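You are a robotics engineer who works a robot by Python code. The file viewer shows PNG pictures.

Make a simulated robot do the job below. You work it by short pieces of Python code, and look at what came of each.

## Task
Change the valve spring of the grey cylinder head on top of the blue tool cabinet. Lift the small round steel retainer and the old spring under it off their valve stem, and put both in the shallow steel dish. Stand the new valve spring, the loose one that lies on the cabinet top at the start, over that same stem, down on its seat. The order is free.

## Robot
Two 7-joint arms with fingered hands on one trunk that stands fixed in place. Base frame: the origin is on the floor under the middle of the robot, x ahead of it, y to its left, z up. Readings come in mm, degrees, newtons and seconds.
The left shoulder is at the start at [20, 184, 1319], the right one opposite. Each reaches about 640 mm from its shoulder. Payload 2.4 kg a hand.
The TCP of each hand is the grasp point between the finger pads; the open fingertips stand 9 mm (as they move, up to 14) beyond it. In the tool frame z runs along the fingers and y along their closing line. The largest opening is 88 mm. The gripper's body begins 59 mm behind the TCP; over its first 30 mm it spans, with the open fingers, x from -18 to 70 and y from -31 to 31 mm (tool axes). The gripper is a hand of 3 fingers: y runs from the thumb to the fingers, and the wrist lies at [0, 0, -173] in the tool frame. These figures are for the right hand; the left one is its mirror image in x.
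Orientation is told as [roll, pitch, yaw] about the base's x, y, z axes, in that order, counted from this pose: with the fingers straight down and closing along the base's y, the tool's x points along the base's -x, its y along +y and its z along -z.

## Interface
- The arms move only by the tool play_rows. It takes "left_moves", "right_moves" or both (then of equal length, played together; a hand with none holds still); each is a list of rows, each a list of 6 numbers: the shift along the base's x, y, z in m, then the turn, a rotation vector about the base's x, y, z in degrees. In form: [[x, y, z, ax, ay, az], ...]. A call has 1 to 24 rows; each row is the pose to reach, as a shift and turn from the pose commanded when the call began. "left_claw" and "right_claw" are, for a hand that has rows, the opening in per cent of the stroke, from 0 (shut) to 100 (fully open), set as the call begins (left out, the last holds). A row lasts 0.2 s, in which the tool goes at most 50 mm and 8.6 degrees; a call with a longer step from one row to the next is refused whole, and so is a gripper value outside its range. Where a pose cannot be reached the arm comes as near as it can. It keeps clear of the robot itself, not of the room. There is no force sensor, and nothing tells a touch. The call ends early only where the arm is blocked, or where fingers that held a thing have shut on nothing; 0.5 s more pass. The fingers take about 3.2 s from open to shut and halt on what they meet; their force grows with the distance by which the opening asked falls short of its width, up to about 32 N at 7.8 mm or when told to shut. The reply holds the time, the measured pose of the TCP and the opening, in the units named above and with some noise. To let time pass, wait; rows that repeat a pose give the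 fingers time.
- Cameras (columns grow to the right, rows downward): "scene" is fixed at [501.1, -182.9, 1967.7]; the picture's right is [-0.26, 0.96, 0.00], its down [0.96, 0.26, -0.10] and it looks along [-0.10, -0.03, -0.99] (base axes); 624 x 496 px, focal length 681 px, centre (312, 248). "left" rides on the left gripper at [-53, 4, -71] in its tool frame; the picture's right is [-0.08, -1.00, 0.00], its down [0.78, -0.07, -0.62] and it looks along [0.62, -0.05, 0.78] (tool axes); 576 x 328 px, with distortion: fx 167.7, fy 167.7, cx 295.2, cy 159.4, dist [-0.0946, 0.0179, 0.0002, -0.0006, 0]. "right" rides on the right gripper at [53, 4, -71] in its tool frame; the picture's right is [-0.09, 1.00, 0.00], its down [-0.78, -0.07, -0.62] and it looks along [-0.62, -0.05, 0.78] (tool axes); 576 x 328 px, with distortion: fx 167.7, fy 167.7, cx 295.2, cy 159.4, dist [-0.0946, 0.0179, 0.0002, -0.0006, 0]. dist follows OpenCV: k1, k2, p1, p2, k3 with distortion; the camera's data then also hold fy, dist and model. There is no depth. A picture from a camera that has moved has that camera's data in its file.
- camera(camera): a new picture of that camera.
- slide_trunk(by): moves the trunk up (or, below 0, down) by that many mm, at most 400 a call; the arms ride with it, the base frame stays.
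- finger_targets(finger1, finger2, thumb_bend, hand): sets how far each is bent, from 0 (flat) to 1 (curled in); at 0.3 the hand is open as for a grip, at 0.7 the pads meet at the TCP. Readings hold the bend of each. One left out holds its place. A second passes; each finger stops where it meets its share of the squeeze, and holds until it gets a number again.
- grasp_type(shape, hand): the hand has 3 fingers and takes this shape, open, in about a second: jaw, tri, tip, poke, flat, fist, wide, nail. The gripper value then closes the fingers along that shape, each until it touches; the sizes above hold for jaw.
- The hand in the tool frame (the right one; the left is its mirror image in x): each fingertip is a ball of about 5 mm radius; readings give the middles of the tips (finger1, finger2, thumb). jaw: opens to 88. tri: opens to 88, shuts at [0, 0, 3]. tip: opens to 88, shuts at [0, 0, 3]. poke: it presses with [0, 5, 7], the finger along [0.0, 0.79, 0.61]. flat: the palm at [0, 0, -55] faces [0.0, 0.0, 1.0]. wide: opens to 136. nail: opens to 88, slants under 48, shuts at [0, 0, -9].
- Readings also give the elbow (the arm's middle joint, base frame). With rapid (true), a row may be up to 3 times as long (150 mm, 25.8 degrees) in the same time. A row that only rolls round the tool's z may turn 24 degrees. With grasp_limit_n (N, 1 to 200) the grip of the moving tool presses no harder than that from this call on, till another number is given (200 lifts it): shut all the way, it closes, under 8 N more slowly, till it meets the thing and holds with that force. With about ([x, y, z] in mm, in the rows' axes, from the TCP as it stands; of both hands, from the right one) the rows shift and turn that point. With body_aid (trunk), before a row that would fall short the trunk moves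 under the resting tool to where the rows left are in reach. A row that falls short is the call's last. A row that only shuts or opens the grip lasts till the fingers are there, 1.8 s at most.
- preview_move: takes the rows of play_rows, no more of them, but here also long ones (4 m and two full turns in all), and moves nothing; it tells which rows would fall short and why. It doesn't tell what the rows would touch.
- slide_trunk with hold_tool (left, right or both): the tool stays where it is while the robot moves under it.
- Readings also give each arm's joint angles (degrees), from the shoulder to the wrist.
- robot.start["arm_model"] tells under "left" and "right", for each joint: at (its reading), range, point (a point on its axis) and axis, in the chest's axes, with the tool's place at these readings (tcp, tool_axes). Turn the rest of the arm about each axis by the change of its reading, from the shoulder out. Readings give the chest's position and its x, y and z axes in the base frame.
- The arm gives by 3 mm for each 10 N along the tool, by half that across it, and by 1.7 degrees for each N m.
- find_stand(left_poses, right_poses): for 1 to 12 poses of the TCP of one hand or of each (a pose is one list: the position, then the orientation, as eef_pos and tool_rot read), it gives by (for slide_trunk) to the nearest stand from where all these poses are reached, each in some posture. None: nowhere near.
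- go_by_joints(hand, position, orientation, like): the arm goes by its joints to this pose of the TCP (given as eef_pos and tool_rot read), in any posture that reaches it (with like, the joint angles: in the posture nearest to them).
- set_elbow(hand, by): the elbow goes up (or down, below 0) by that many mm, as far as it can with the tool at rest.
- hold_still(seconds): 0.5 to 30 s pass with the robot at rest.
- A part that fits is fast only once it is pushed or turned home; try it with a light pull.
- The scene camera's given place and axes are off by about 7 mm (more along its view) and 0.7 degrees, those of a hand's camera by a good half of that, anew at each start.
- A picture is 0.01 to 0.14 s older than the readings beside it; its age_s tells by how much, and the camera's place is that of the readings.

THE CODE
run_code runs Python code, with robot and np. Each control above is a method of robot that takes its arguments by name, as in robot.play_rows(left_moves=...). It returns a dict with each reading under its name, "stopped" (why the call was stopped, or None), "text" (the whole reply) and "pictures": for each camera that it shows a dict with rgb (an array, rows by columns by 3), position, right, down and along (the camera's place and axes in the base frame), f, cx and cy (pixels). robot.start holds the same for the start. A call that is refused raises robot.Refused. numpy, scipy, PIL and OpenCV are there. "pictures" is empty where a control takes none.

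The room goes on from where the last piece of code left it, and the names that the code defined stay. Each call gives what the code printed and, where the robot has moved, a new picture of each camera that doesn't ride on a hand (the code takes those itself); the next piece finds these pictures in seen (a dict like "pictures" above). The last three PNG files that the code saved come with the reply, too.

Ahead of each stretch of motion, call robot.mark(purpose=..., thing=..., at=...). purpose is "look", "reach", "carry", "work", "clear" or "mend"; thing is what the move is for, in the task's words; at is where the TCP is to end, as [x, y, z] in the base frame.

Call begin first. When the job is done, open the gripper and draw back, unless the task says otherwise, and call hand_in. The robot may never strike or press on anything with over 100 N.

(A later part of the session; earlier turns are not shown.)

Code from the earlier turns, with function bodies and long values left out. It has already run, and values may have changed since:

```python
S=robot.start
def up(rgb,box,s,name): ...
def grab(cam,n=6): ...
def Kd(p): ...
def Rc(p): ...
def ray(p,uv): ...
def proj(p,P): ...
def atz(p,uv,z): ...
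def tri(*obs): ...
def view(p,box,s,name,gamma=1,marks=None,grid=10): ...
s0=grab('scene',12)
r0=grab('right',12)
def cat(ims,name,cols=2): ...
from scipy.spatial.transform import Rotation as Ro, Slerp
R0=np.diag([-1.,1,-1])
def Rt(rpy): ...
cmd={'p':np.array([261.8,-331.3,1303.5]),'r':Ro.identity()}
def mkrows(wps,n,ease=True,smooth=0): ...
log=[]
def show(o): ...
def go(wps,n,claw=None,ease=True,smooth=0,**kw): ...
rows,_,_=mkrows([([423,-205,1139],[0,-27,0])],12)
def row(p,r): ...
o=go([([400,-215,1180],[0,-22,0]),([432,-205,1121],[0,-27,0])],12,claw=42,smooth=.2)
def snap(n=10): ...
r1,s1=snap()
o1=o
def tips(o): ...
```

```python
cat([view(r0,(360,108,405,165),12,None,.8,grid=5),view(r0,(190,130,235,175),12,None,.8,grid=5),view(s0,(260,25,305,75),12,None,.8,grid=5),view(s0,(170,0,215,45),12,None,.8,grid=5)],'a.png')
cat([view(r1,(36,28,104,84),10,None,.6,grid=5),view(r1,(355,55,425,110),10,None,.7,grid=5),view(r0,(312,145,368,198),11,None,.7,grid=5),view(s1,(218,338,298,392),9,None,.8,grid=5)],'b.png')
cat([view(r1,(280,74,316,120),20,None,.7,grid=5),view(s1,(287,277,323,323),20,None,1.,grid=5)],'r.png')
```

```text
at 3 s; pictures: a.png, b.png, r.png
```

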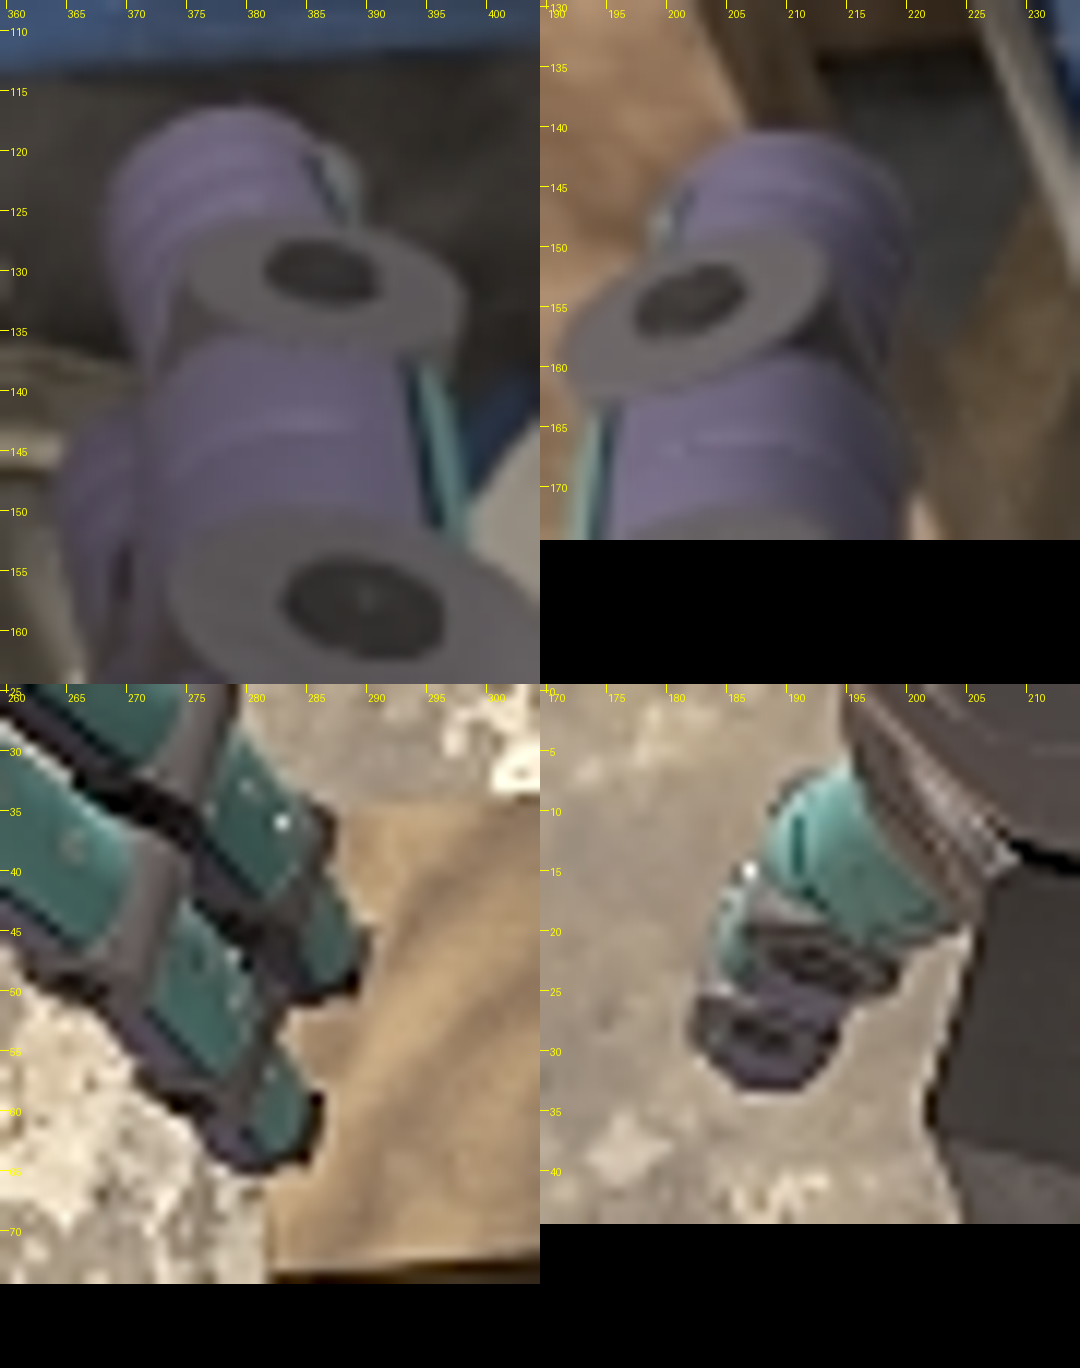

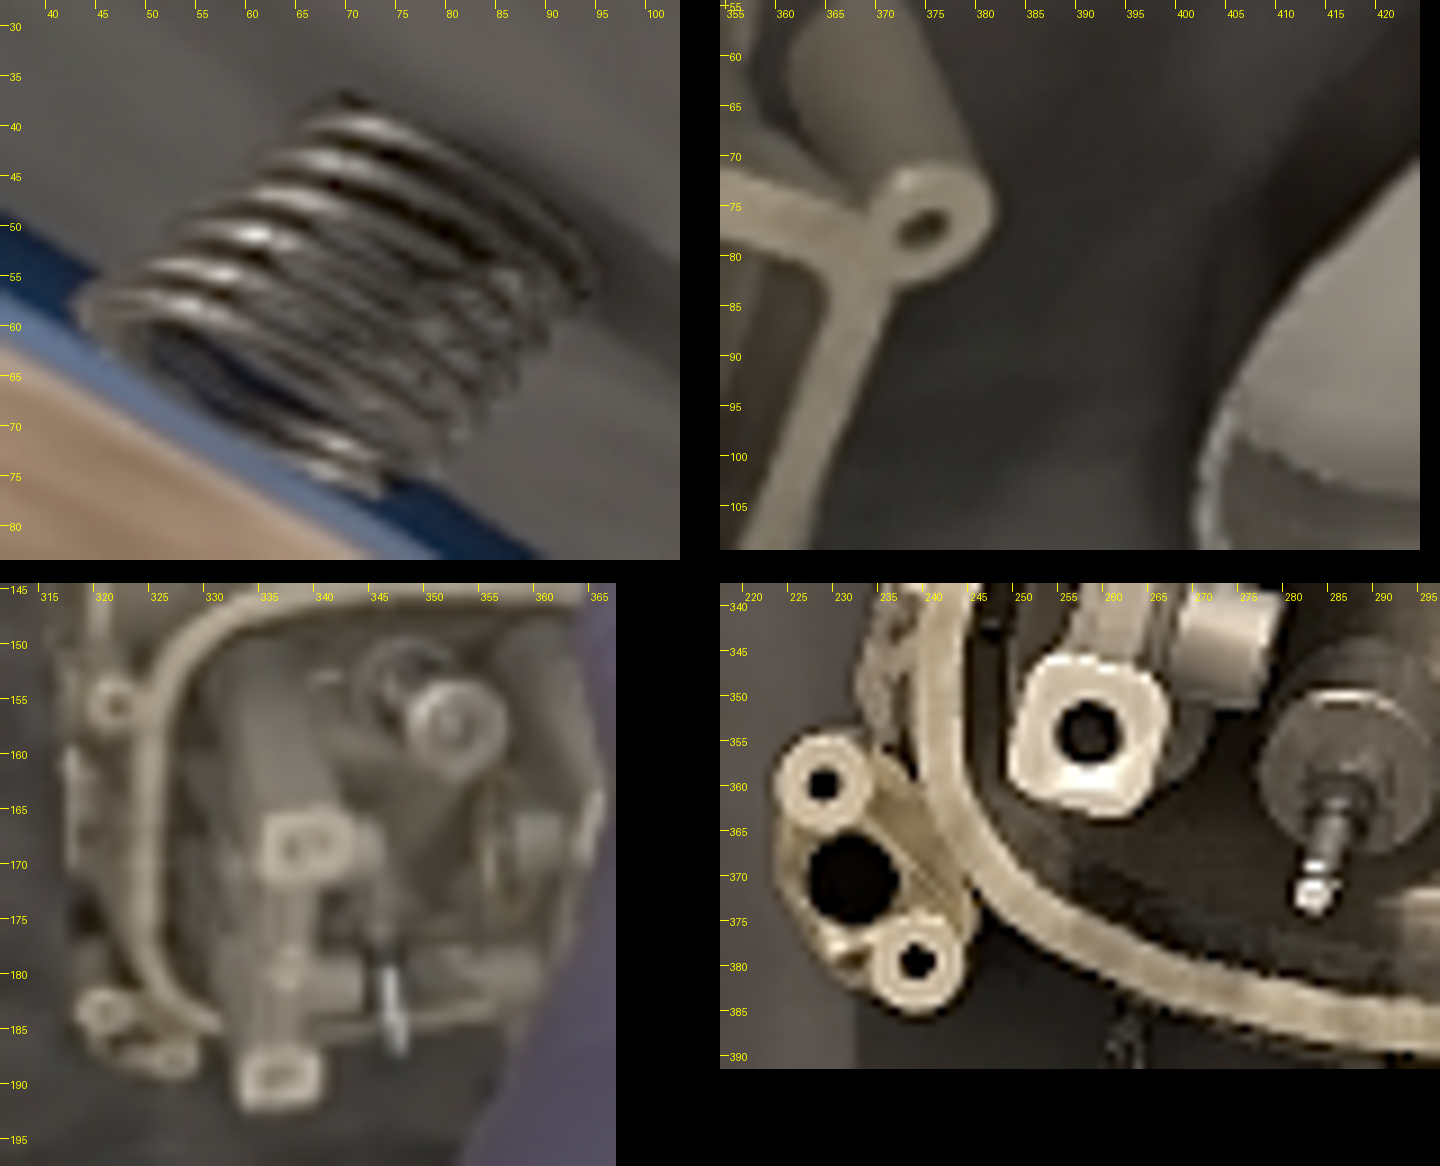

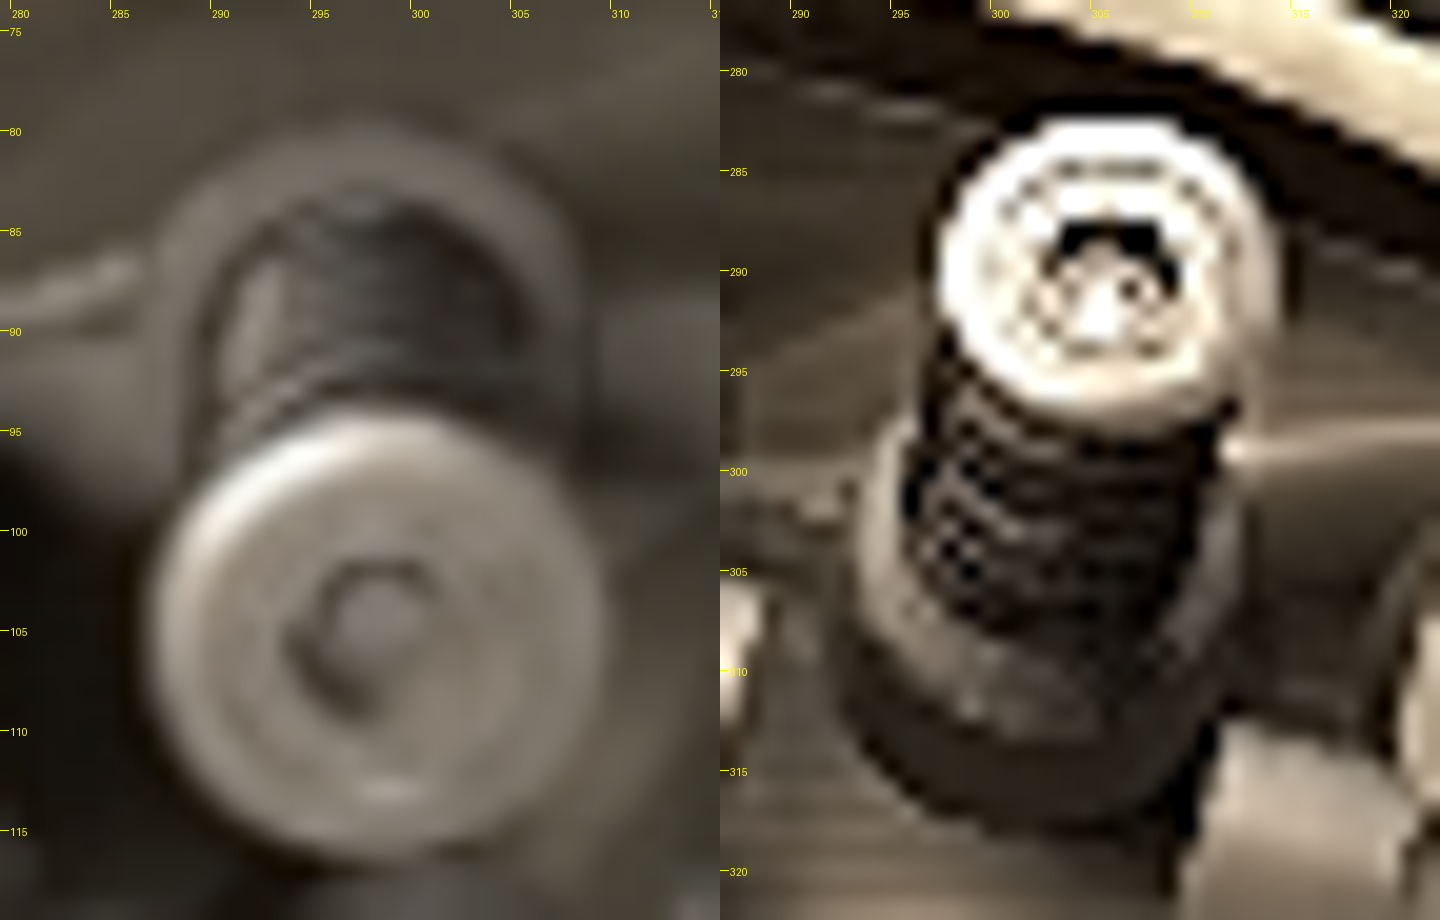

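```python
from scipy.optimize import least_squares
pics={'s':s0,'r0':r0,'r1':r1}
reads={'r0':S,'r1':o1}
obs={
'ret':{'s':(305.9,290.2),'r0':(352.9,157.5),'r1':(298.3,105.3)},
'stem':{'s':(305.6,291.3),'r1':(298.4,104.2)},
'seat':{'s':(303.0,304.0),'r1':(297.9,90.6),'r0':(348.8,153.8,1.0)},
'post1':{'s':(275.1,295.4),'r0':(339.4,168.3),'r1':(265.4,131.6)},
'post2':{'s':(258.4,354.1),'r0':(336.8,189.5),'r1':(278.2,161.7)},
'stem2':{'s':(283.5,372),'r0':(347.7,186.8),'r1':(302.7,152.2)},
'seat2':{'s':(287.8,358.3),'r1':(301,129.2)},
'boss':{'s':(252.4,283.3),'r0':(322,155.4),'r1':(234.7,97.4)},
'boss2':{'s':(365.6,305.8),'r1':(374.9,76.9)},
'h1':{'s':(229,359.7),'r0':(321,183.5)},
'h2':{'s':(239.4,379.6),'r0':(327.3,187.6)},
'newtop':{'s':(144,212.3),'r1':(60,66,1.0)},
'newbot':{'s':(150,216.3,1.0),'r1':(81.5,47,1.5)},
}
tipobs=[('r1','r1',0,(333.3,129.5),.6),('r1','r1',1,(332.3,152.3),.6),('r1','r1',2,(251.2,145.7),.6),
('r0','r0',0,(378.8,126),.8),('r0','r0',1,(373.6,150),1.2),('r0','r0',2,(210,149.2),.8),
('r1','s',0,(331.2,252.2),.5),('r1','s',1,(328.4,262.2),.5),('r1','s',2,(293.2,247.6),.5),
('r0','s',0,(285,46),1.),('r0','s',1,(281,60.2),1.),('r0','s',2,(189.2,28.3),1.)]
def corr(p,dp,dr):
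    q=dict(p);R=Rc(p)
    q['position']=p['position']+R.T@dp
    Rn=Ro.from_rotvec(dr,degrees=True).as_matrix()@R
    q['right'],q['down'],q['along']=Rn
    return q
def wcorr(p,o,e):
    q=dict(p);D=Ro.from_rotvec(e[3:],degrees=True).as_matrix();c=np.array(o['right_eef_pos'])
    q['position']=c+e[:3]+D@(p['position']-c)
    for k in ['right','down','along']: q[k]=D@p[k]
    return q
def BA(verbose=True):
    global CS,CH,X,cams,E
    names=list(obs);hs=list(reads)
    X0=[tri(*[(pics[c],uv[:2]) for c,uv in obs[n].items()])[0] for n in names]
    x0=np.r_[np.zeros(12+6*len(hs)),np.ravel(X0)]
    def unpack(x):
        E={h:x[12+6*i:18+6*i] for i,h in enumerate(hs)}
        cams={'s':corr(pics['s'],x[:3],x[3:6])}
        for h in hs: cams[h]=wcorr(corr(pics[h],x[6:9],x[9:12]),reads[h],E[h])
        return cams,E,dict(zip(names,x[12+6*len(hs):].reshape(-1,3)))
    def res(x,pr=False):
        cams,E,X=unpack(x)
        r=[x[:3]/[7,7,12],x[3:6]/.7,x[6:9]/[4,4,7],x[9:12]/.4]
        for h in hs: r+=[E[h][:3]/.4,E[h][3:]/.12]
        for n in names:
            for c,uv in obs[n].items():
                e=(proj(cams[c],X[n])[0]-uv[:2]); r.append(e/(uv[2] if len(uv)>2 else .35))
                if pr and np.abs(e).max()>.7: print('  res',n,c,e)
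        for h,c,i,uv,sg in tipobs:
            o=reads[h];c0=np.array(o['right_eef_pos']);T=c0+E[h][:3]+Ro.from_rotvec(E[h][3:],degrees=True).apply(tips(o)[i]-c0)
            e=proj(cams[c],T)[0]-uv;r.append(e/sg)
            if pr and np.abs(e).max()>.7: print('  tip',h,c,i,e)
        r.append([(X['post1'][2]-X['post2'][2])/.5,(X['boss'][2]-X['boss2'][2])/.5])
        return np.concatenate(r)
    so=least_squares(res,x0,loss='soft_l1',f_scale=2)
    cams,E,X=unpack(so.x);CS=so.x[:6];CH=so.x[6:12]
    sd=np.sqrt(np.diag(np.linalg.inv(so.jac.T@so.jac)))
    if verbose:
        res(so.x,True);print('cost',so.cost,'CS',CS,'CH',CH,sd[6:12])
        for i,n in enumerate(names): print(n,X[n],sd[12+6*len(hs)+3*i:][:3])
        for h in hs: print(h,E[h])
BA()
for a,b in [('ret','seat'),('stem','seat'),('stem2','seat2'),('post2','post1'),('newtop','newbot')]:
    d=X[a]-X[b];print(a,d,np.linalg.norm(d),np.degrees(np.arctan2(np.hypot(*d[:2]),d[2])))
print(atz(cams['s'],(329.3,310.6),X['post1'][2]))
```

```text
tip r1 r1 2 [-0.47  1.  ]
  tip r0 r0 1 [-1.75 -0.37]
  tip r0 r0 2 [0.93 0.31]
  tip r1 s 2 [ 0.22 -0.98]
  tip r0 s 1 [-0.81  0.4 ]
cost 12.042244151366319 CS [-0.1   1.57  0.05  0.72  0.14  0.39] CH [ 3.91  4.99 -7.02  0.04 -0.08  0.2 ] [0.38 0.39 0.52 0.2  0.17 0.19]
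ret [ 479.75 -199.2  1049.28] [0.85 0.62 0.95]
stem [ 481.25 -199.11 1046.56] [0.86 0.63 0.98]
seat [ 498.48 -198.73 1008.4 ] [0.99 0.74 1.24]
post1 [ 497.67 -236.29 1065.87] [0.82 0.64 0.9 ]
post2 [ 577.66 -236.19 1065.94] [1.02 0.8  0.96]
stem2 [ 593.05 -198.57 1045.09] [1.08 0.85 1.22]
seat2 [ 576.63 -198.65 1011.35] [1.13 0.87 1.35]
boss [ 490.01 -274.04 1018.25] [0.95 0.76 1.02]
boss2 [ 477.47 -114.04 1018.22] [0.93 0.84 1.02]
h1 [ 599.73 -275.83 1019.39] [1.23 0.95 2.19]
h2 [ 622.02 -254.62 1018.13] [1.28 0.98 2.23]
newtop [ 433.89 -454.07  999.3 ] [1.26 1.55 2.08]
newbot [ 434.91 -454.07  961.68] [1.59 2.42 3.47]
r0 [ 0.01  0.11  0.04  0.02 -0.04  0.01]
r1 [-0.02 -0.11 -0.04  0.03  0.04  0.01]
ret [-18.73  -0.47  40.88] 44.96468174934727 24.61827063929224
stem [-17.23  -0.38  38.16] 41.87419796823798 24.298713196766737
stem2 [16.42  0.07 33.74] 37.52466107990463 25.952698920668396
post2 [79.99  0.1   0.07] 79.98702190616434 89.94725172696297
newtop [-1.02 -0.01 37.62] 37.63462679999543 1.5606724515202497
[ 497.73 -161.86 1065.87]
at 3 s; pictures: none, as the robot has not moved
```

```python
def toolpose(h):
    o=reads[h];return np.array(o['right_eef_pos'])+E[h][:3],Ro.from_rotvec(E[h][3:],degrees=True).as_matrix()@Rt(o['right_tool_rot'])
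def toolx(h,uv,x):
    c,R=toolpose(h);o,v=ray(cams[h],uv);o=R.T@(o-c);v=R.T@v;return o+v*(x-o[0])/v[0]
print('r1 f1',toolx('r1',(356,129.6),13.5),toolx('r1',(345,130),13.5),toolx('r1',(367,131),13.5),toolx('r1',(382.5,156),14.5),toolx('r1',(398.5,159),14.5))
print('r1 th',toolx('r1',(235.3,152),5.5),toolx('r1',(223.5,155),5.5),toolx('r1',(201,181.5),6.5),toolx('r1',(186,187),6.5))
print('r0 f1',toolx('r0',(386.3,130),13.5),toolx('r0',(390,158),14.5))
# rocker bosses
for uv in [(288.3,306.5),(285.2,318.3),(312.3,312.7),(309,325)]: print(uv,atz(cams['s'],uv,1050))
print(tri((cams['s'],(286.8,312.4)),(cams['r1'],(287.3,126.3))),tri((cams['s'],(310.6,318.8)),(cams['r1'],(313,124))))
for uv in [(309,275),(307.5,280.3),(313,260)]: print('rim',atz(cams['s'],uv,1018.2))
# dish rim
sp=[(399,357),(506,357),(453,303),(453,411)]
rp=[(402,106),(435,120.3),(563.5,27),(545,18),(480,34.5),(520,77.5)]
def f(x):
    return [np.linalg.norm(atz(cams[c],uv,x[2])[:2]-x[:2])-x[3] for c,L in [('s',sp),('r1',rp)] for uv in L]
so=least_squares(f,[510,25,990,76]);print('dish',so.x,so.fun)
for uv in [(405,356),(492,356),(448,312.5),(448,400)]: print(atz(cams['s'],uv,962))
def ori(roll,tilt=25): return Ro.from_euler('y',-tilt,degrees=True)*Ro.from_euler('z',roll,degrees=True)
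def row(p,r):
    if not isinstance(r,Ro): r=Ro.from_euler('xyz',r,degrees=True)
    return list(np.r_[(np.array(p)-cmd['p'])/1000,(r*cmd['r'].inv()).as_rotvec(degrees=True)])
ax=np.array([np.sin(np.radians(25)),0,-np.cos(np.radians(25))])
for roll in [90,75,60,-90]:
    print(roll,robot.preview_move(right_moves=[row(X['ret']-45*ax,ori(roll)),row(X['ret']-1.5*ax,ori(roll)),row(X['ret']+9*ax,ori(roll))])['text'])
```

```text
r1 f1 [13.5  31.87 -8.91] [13.5  26.75 -8.65] [ 13.5   36.45 -10.81] [ 14.5   35.12 -31.01] [ 14.5   40.03 -33.27]
r1 th [  5.5  -28.17  -9.03] [  5.5  -33.9  -10.96] [  6.5  -36.79 -30.46] [  6.5  -42.28 -33.29]
r0 f1 [ 13.5   46.61 -10.37] [ 14.5   38.37 -32.26]
(288.3, 306.5) [ 507.22 -215.98 1050.  ]
(285.2, 318.3) [ 523.51 -215.68 1050.  ]
(312.3, 312.7) [ 506.5  -182.71 1050.  ]
(309, 325) [ 523.5  -182.54 1050.  ]
(array([ 515.43, -215.22, 1048.19]), [0.6, 0.6]) (array([ 515.03, -183.18, 1047.97]), [0.5, 0.5])
rim [ 457.45 -201.28 1018.2 ]
rim [ 465.13 -201.3  1018.2 ]
rim [ 435.74 -201.57 1018.2 ]
dish [ 513.32   22.7  1001.42   75.28] [-1.04  0.7   0.25 -0.63 -0.36  1.95 -0.16 -0.11  1.   -1.6 ]
[530.98 -35.21 962.  ]
[496.65  87.2  962.  ]
[452.74   9.31 962.  ]
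[575.27  41.28 962.  ]
90 every row is in reach
right fingertips at the last pose, as now bent (base frame): [[463.0, -207.0, 1029.0], [463.0, -191.0, 1029.0], [507.0, -199.0, 1049.0]]
75 every row is in reach
right fingertips at the last pose, as now bent (base frame): [[462.0, -201.0, 1028.0], [466.0, -185.0, 1030.0], [506.0, -205.0, 1049.0]]
60 every row is in reach
right fingertips at the last pose, as now bent (base frame): [[462.0, -194.0, 1028.0], [470.0, -180.0, 1032.0], [504.0, -211.0, 1047.0]]
-90 every row is in reach
right fingertips at the last pose, as now bent (base frame): [[507.0, -191.0, 1049.0], [507.0, -207.0, 1049.0], [463.0, -199.0, 1029.0]]
at 3 s; pictures: scene
```

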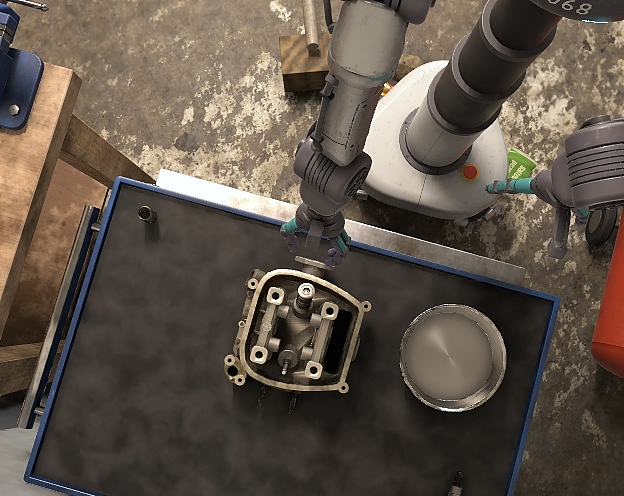

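```python
G=X['ret']-1.5*ax
robot.mark(purpose='reach',thing='small round steel retainer',at=G.tolist())
o2=go([(G-25*ax,ori(-90))],15,claw=38)
r2,s2=snap()
def addpic(h,p,o):
    pics[h]=p;reads[h]=o;cams[h]=corr(p,CH[:3],CH[3:]);E[h]=np.zeros(6)
addpic('r2',r2,o2)
M=np.array(list(X.values())+list(tips(o2)))
view(r2,(190,40,400,210),6,'r.png',.8,marks=proj(cams['r2'],M))
view(s2,(250,230,380,340),9,'a.png',.8,marks=proj(cams['s'],M))
for n,uv in zip(list(X)+['f1','f2','th'],proj(cams['r2'],M)): print(n,uv)
```

```text
stopped None t 6.2
  right_eef_pos [469.1, -198.7, 1072.7]
  right_tool_rot [24.9, 0.1, -89.8]
  right_grip_width 34.3
  right_fingertips [[7.9, 22.5, 3.4], [-8.4, 22.0, 3.4], [-0.4, -23.5, 1.0]]
  right_joint angles [113.5, -9.9, -16.3, 80.4, 64.3, -18.1, -53.0]
  right_elbow [248.5, -147.5, 1387.2]
  chest position [0.1, -0.4, 1317.2]
  cmd [ 468.55 -199.2  1073.29] [ 25.   0. -90.]
ret [290.69 125.83]
stem [291.07 123.71]
seat [291.47 102.97]
post1 [324.06 170.23]
post2 [394.24 141.86]
stem2 [397.23  94.09]
seat2 [359.73  88.54]
boss [294.45 172.74]
boss2 [251.53 -24.12]
h1 [368.93 146.09]
h2 [383.64 127.45]
newtop [270.6  248.73]
newbot [265.03 231.47]
f1 [328.63 127.75]
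f2 [326.85 151.32]
th [250.78 147.98]
at 6 s; pictures: scene, r.png, a.png
```

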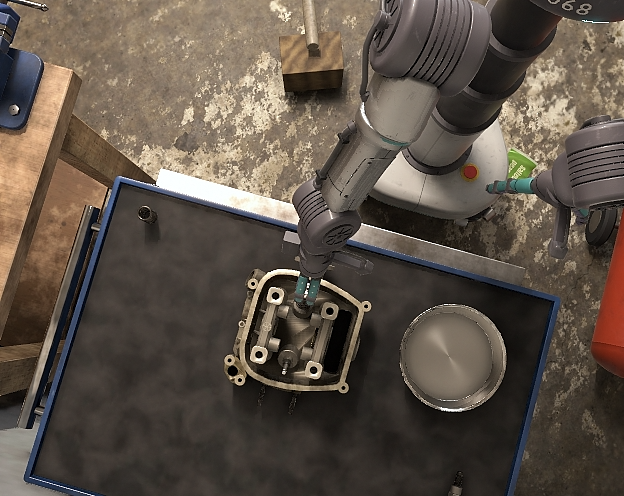

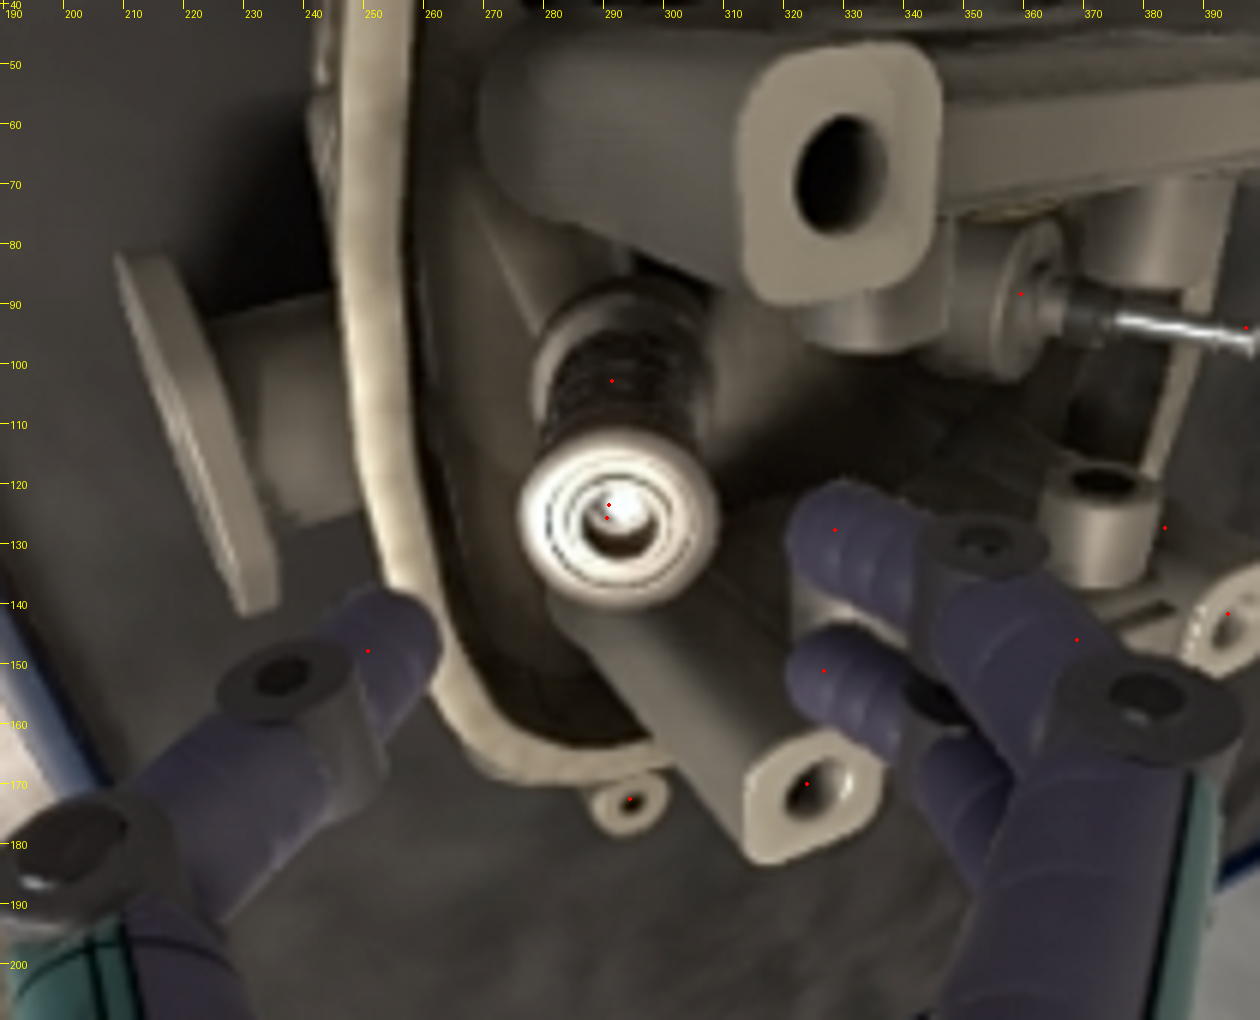

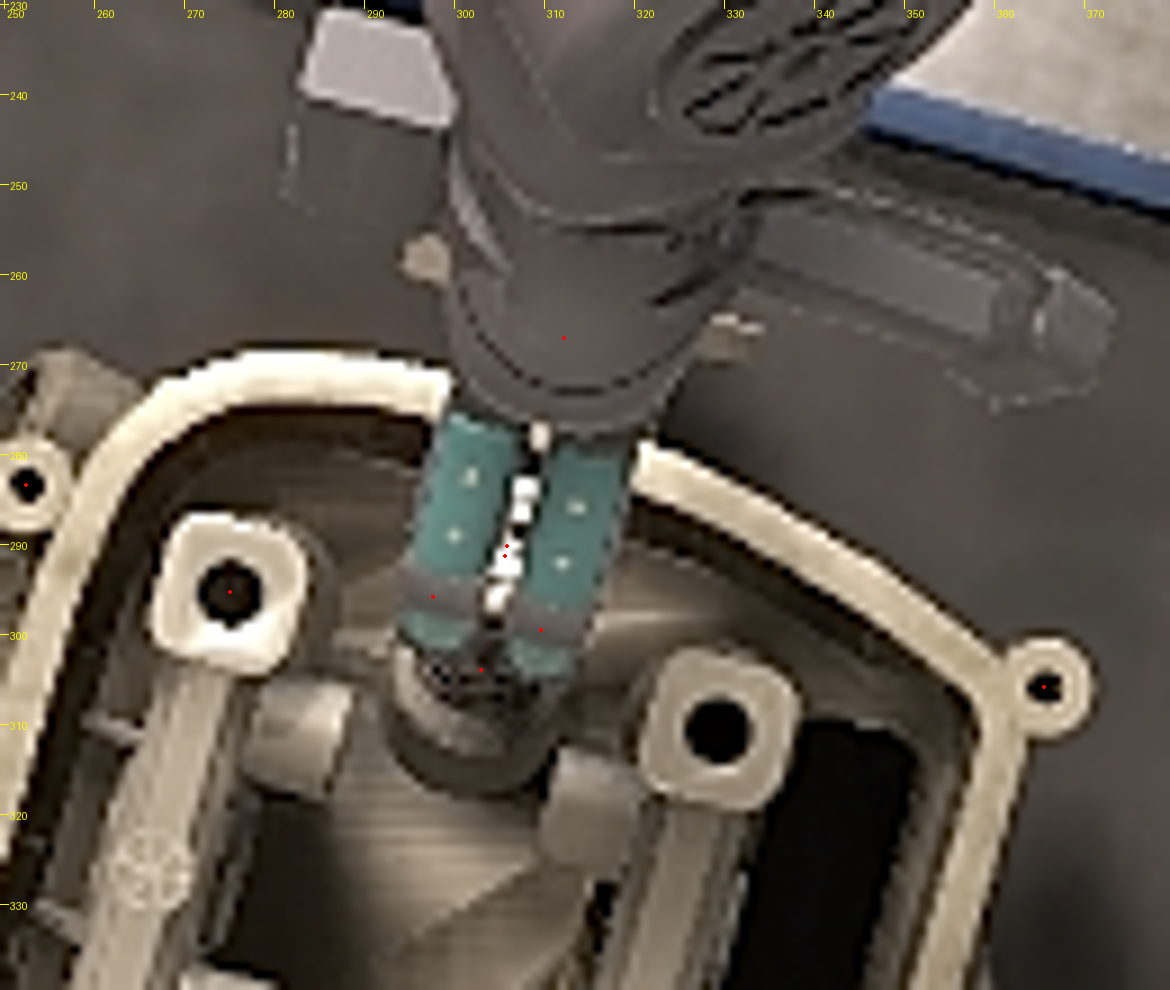

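```python
for n,uv in {'ret':(292.6,125.7),'stem':(292.7,123.6),'seat':(293.3,101.5,1.),'post1':(324.8,171.2),'boss':(294.6,173.2),'post2':(394.8,143,.7),'stem2':(398.6,96.5,.7),'seat2':(360.6,89.5,.8)}.items(): obs[n]['r2']=uv
obs['post3']={'s':(329.2,310.7),'r2':(329.6,68.6)}
tipobs=[(a,b,c,d,max(e,.9) if b!='s' else e) for a,b,c,d,e in tipobs]
tipobs+=[('r2','r2',0,(330.3,129.3),.9),('r2','r2',1,(329.2,152.3),.9),('r2','r2',2,(254.2,146.5),2)]
BA()
for a,b in [('ret','seat'),('stem','seat'),('stem2','seat2')]:
    d=X[a]-X[b];print(a,d,np.linalg.norm(d),np.degrees(np.arctan2(np.hypot(*d[:2]),d[2])))
def circ(c,a,r,n=36):
    a=np.array(a)/np.linalg.norm(a);u=np.cross(a,[0,1,0.01]);u/=np.linalg.norm(u);v=np.cross(a,u);t=np.linspace(0,2*np.pi,n,endpoint=False)
    return c+r*(np.outer(np.cos(t),u)+np.outer(np.sin(t),v))
M=np.r_[circ(X['ret'],ax,11.5),circ(X['seat'],ax,13.5),circ(X['seat'],ax,10.3),circ(X['stem'],ax,2.5,12)]
cat([view(r2,(270,82,316,146),15,None,.7,grid=5),view(r2,(270,82,316,146),15,None,1.,marks=proj(cams['r2'],M),grid=5)],'r.png')
c,R=toolpose('r2');print(R.T@(X['ret']-c))
```

```text
res seat r2 [-0.57  1.56]
  res stem2 r2 [-0.24 -1.01]
  tip r1 r1 0 [ 1.04 -0.38]
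  tip r1 r1 2 [0.13 1.2 ]
  tip r0 r0 1 [-1.18 -0.1 ]
  tip r0 r0 2 [1.49 0.47]
  tip r1 s 2 [ 0.4  -1.02]
  tip r0 s 1 [-0.91  0.39]
  tip r2 r2 0 [-1.03 -1.28]
  tip r2 r2 1 [-1.78 -0.75]
  tip r2 r2 2 [-2.83  1.68]
cost 23.22769209084591 CS [-1.19  0.15  0.38  0.83  0.09  0.22] CH [ 3.6   4.74 -7.02  0.1  -0.05  0.24] [0.38 0.34 0.56 0.15 0.15 0.18]
ret [ 480.65 -199.52 1048.75] [0.53 0.45 0.76]
stem [ 482.03 -199.41 1046.05] [0.54 0.45 0.79]
seat [ 499.23 -199.02 1007.92] [0.73 0.56 1.11]
post1 [ 497.74 -236.81 1066.05] [0.54 0.5  0.66]
post2 [ 577.89 -236.84 1066.11] [0.75 0.63 0.74]
stem2 [ 593.34 -199.41 1045.63] [0.84 0.64 0.95]
seat2 [ 577.11 -199.27 1011.39] [0.85 0.63 1.12]
boss [ 490.05 -274.48 1018.2 ] [0.6  0.62 0.84]
boss2 [ 478.11 -114.34 1018.06] [0.73 0.63 0.88]
h1 [ 599.94 -276.49 1019.7 ] [0.94 0.8  2.04]
h2 [ 622.3  -255.35 1018.43] [0.98 0.82 2.08]
newtop [ 433.7  -453.95  999.62] [0.99 1.47 1.98]
newbot [ 434.79 -453.89  962.11] [1.33 2.35 3.38]
post3 [ 498.4  -162.47 1066.3 ] [0.69 0.44 0.98]
r0 [-0.01  0.16  0.05  0.01 -0.05 -0.02]
r1 [ 0.17 -0.17  0.08  0.07  0.01 -0.05]
r2 [-0.16  0.01 -0.12 -0.02  0.03  0.12]
ret [-18.58  -0.5   40.83] 44.86459894214075 24.477454479390282
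stem [-17.2   -0.39  38.13] 41.82997755697583 24.28774271068834
stem2 [16.22 -0.14 34.24] 37.887149711147785 25.350578836853856
[-0.93  0.6  26.54]
at 6 s; pictures: r.png
```

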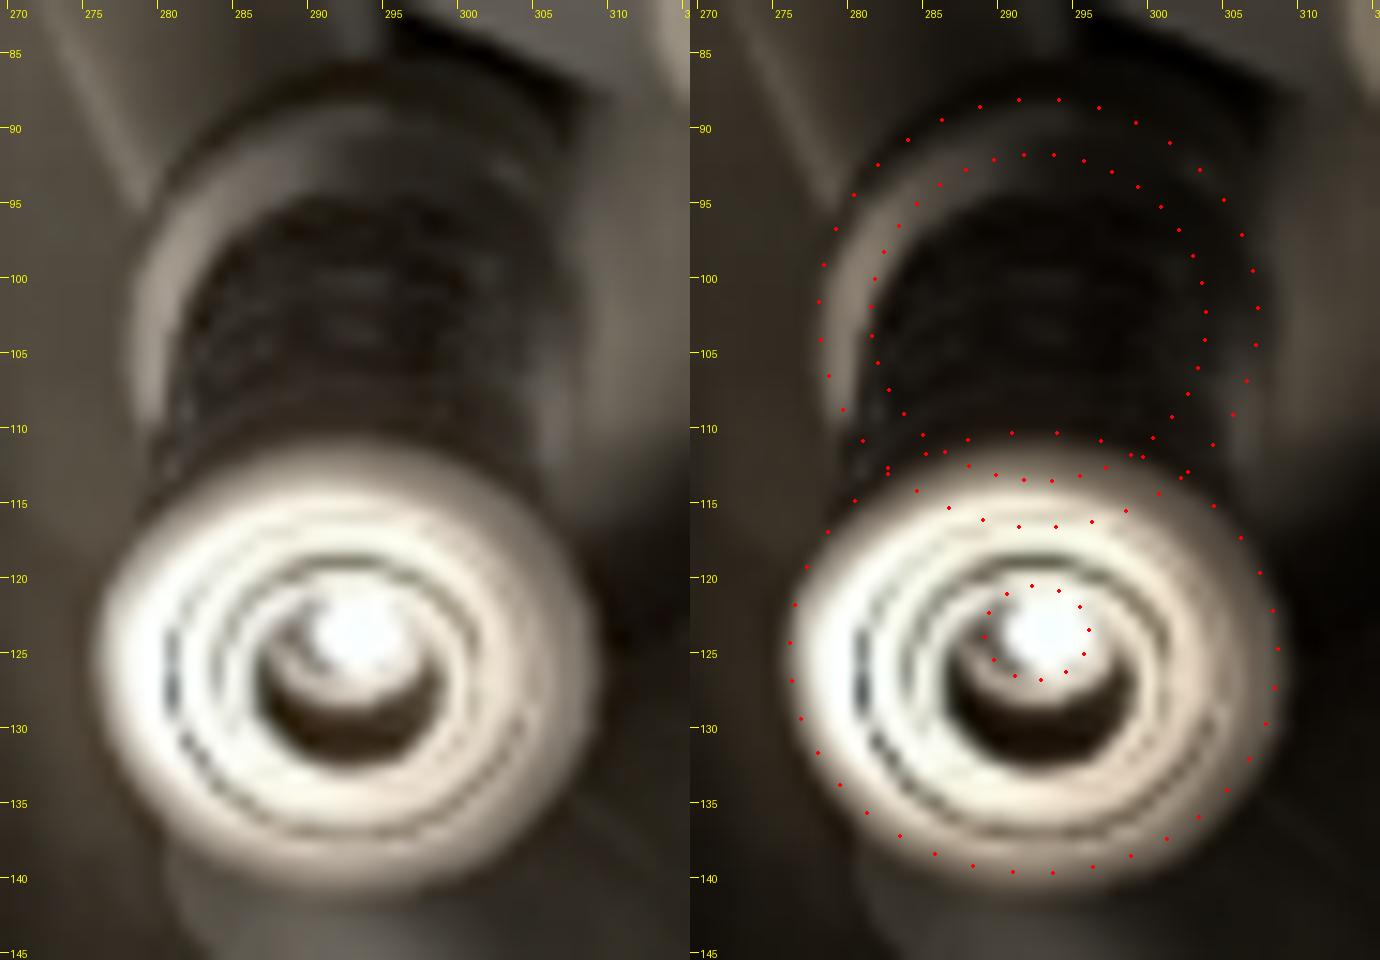

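```python
c,R=toolpose('r2')
G=cmd['p']+R@np.array([-0.8,0.1,23.3])
o3=go([(G,ori(-90))],5)
r3,s3=snap();addpic('r3',r3,o3)
M=np.r_[circ(X['ret'],ax,11.5),tips(o3),[X['post1'],X['post3'],X['boss']]]
view(r3,(225,50,375,215),7,'r.png',.8,marks=proj(cams['r3'],M))
c,R=toolpose('r3');print(R.T@(X['ret']-c))
```

```text
stopped None t 7.5
  right_eef_pos [480.0, -199.0, 1051.8]
  right_tool_rot [24.9, 0.0, -89.7]
  right_grip_width 34.3
  right_fingertips [[7.9, 22.5, 3.4], [-8.4, 22.0, 3.4], [-0.4, -23.5, 1.0]]
  right_joint angles [107.1, -9.9, -18.5, 73.0, 63.1, -19.2, -49.6]
  right_elbow [256.1, -149.5, 1364.8]
  chest position [0.2, -0.5, 1317.2]
  cmd [ 478.45 -199.91 1052.19] [ 25.   0. -90.]
[-0.53 -0.7   3.04]
at 8 s; pictures: scene, r.png
```

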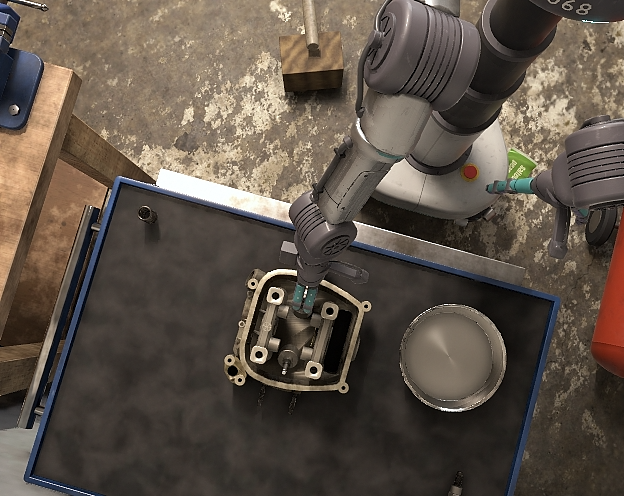

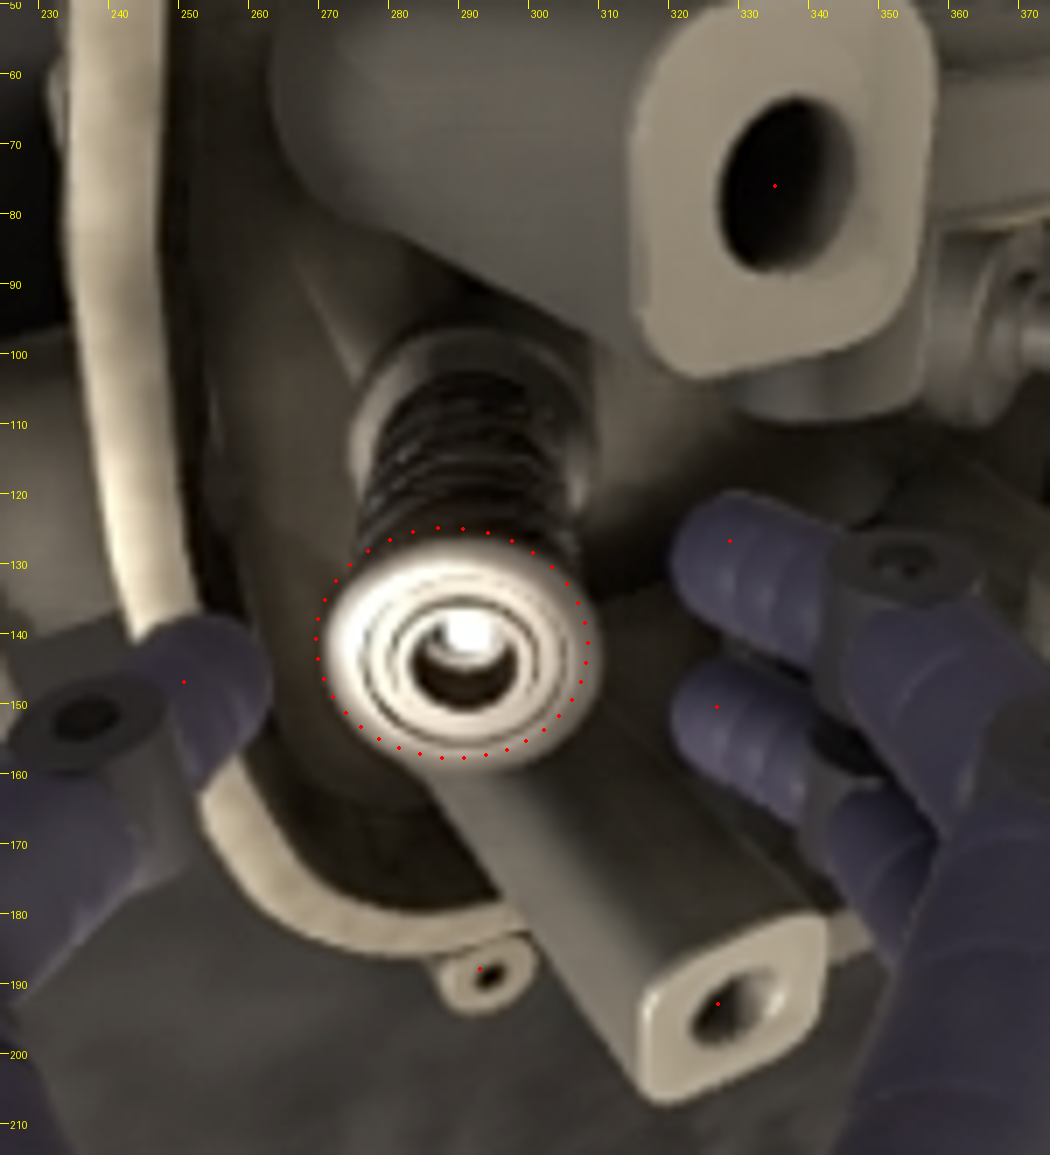

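```python
def grip(claw,n=1,**kw):
    o=robot.play_rows(right_moves=[[0]*6]*n,right_claw=claw,**kw);log.append(o);show(o);return o
o4=grip(0,1,grasp_limit_n=8)
print(o4['text'])
r4,s4=snap();addpic('r4',r4,o4)
view(r4,(225,80,375,195),8,'r.png',.7)
```

```text
stopped None t 9.2
  right_eef_pos [479.8, -198.8, 1052.1]
  right_tool_rot [25.0, 0.0, -89.8]
  right_grip_width 18.0
  right_fingertips [[8.1, 12.7, 3.4], [-7.4, 13.9, 2.4], [-0.3, -14.0, 2.1]]
  right_joint angles [107.2, -9.9, -18.4, 73.0, 63.2, -19.2, -49.7]
  right_elbow [254.2, -152.2, 1364.6]
  chest position [0.0, -0.5, 1317.2]
time_s: 9.2
left_eef_pos: [325.6, 17.2, 1244.7]
left_tool_rot: [0.0, 0.0, 0.0]
left_grip_width: 87.6
left_shape: jaw
left_bend: [0.3, 0.3, 0.3]
left_fingertips: [[-7.3, 49.2, 2.7], [7.7, 49.2, 3.0], [-0.6, -50.0, 3.0]]
left_joint angles: [123.6, 12.8, 69.6, 90.1, 123.3, 79.9, -21.7]
left_elbow: [224.3, 215.2, 1442.9]
right_eef_pos: [479.8, -198.8, 1052.1]
right_tool_rot: [25.0, 0.0, -89.8]
right_grip_width: 18.0
right_shape: jaw
right_bend: [0.63, 0.62, 0.62]
right_fingertips: [[8.1, 12.7, 3.4], [-7.4, 13.9, 2.4], [-0.3, -14.0, 2.1]]
right_joint angles: [107.2, -9.9, -18.4, 73.0, 63.2, -19.2, -49.7]
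right_elbow: [254.2, -152.2, 1364.6]
right joints allow a turn about the tool's z of: [230.0, -220.0]
trunk travel left (down, up): [-532.0, 298.0]
chest position: [0.0, -0.5, 1317.2]
chest axes: [[1.0, 0.0, -0.0003], [0.0, 1.0, 0.0], [0.0003, 0.0, 1.0]]
at 9 s; pictures: scene, r.png
```

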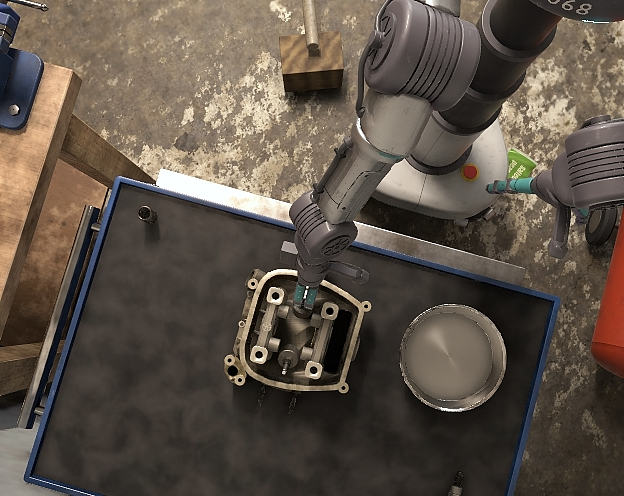

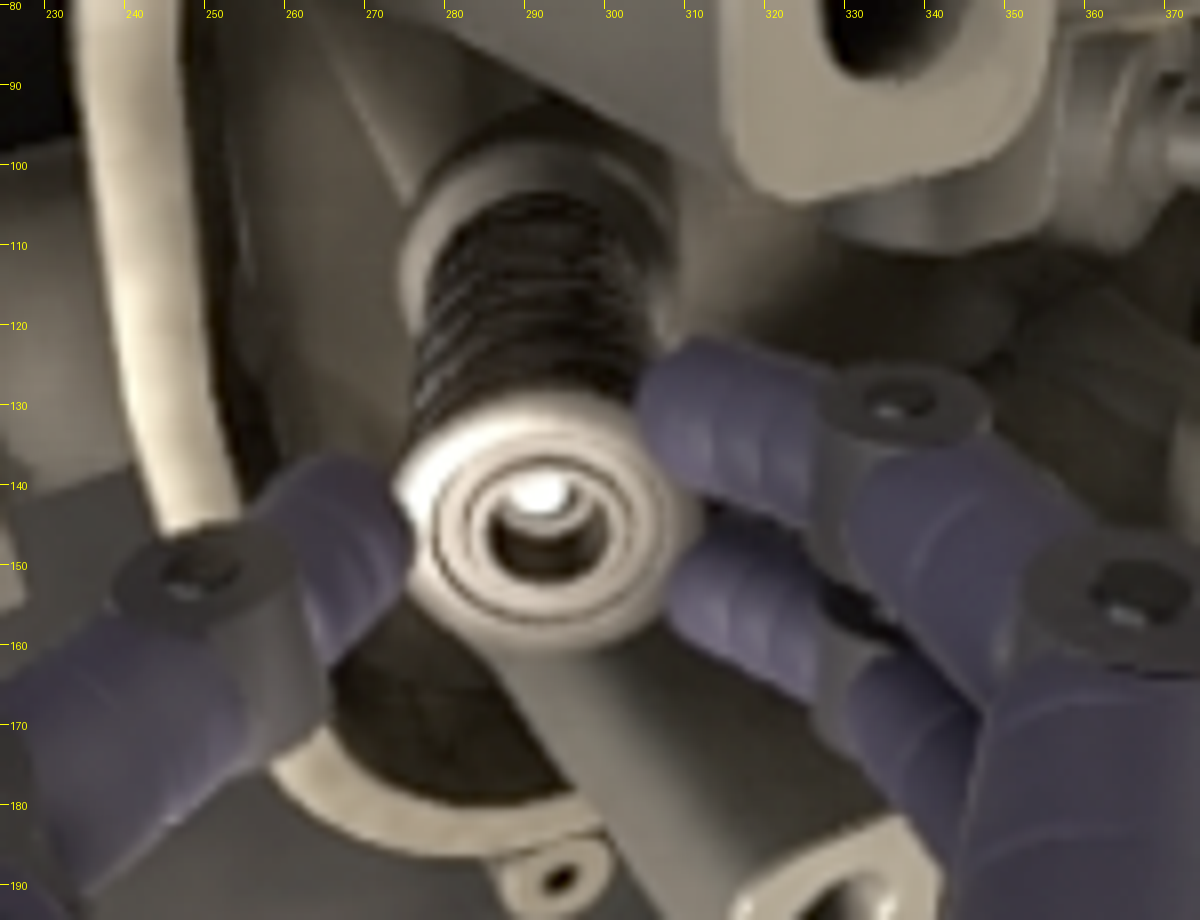

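```python
Gret=cmd['p'].copy()
robot.mark(purpose='carry',thing='small round steel retainer',at=[505,45,978])
o5=go([(Gret-40*ax,ori(-90))],7)
r5,s5=snap();addpic('r5',r5,o5)
view(r5,(225,60,375,195),8,'r.png',.7)
```

```text
stopped None t 11.0
  right_eef_pos [462.0, -200.6, 1089.4]
  right_tool_rot [25.0, 0.0, -89.7]
  right_grip_width 16.0
  right_fingertips [[8.0, 10.5, 3.0], [-7.4, 13.9, 2.4], [0.7, -12.0, 2.4]]
  right_joint angles [117.7, -9.4, -15.2, 84.5, 63.1, -17.7, -53.5]
  right_elbow [242.6, -150.2, 1407.6]
  chest position [0.1, -0.5, 1317.2]
  cmd [ 461.54 -199.91 1088.45] [ 25.   0. -90.]
at 11 s; pictures: scene, r.png
```

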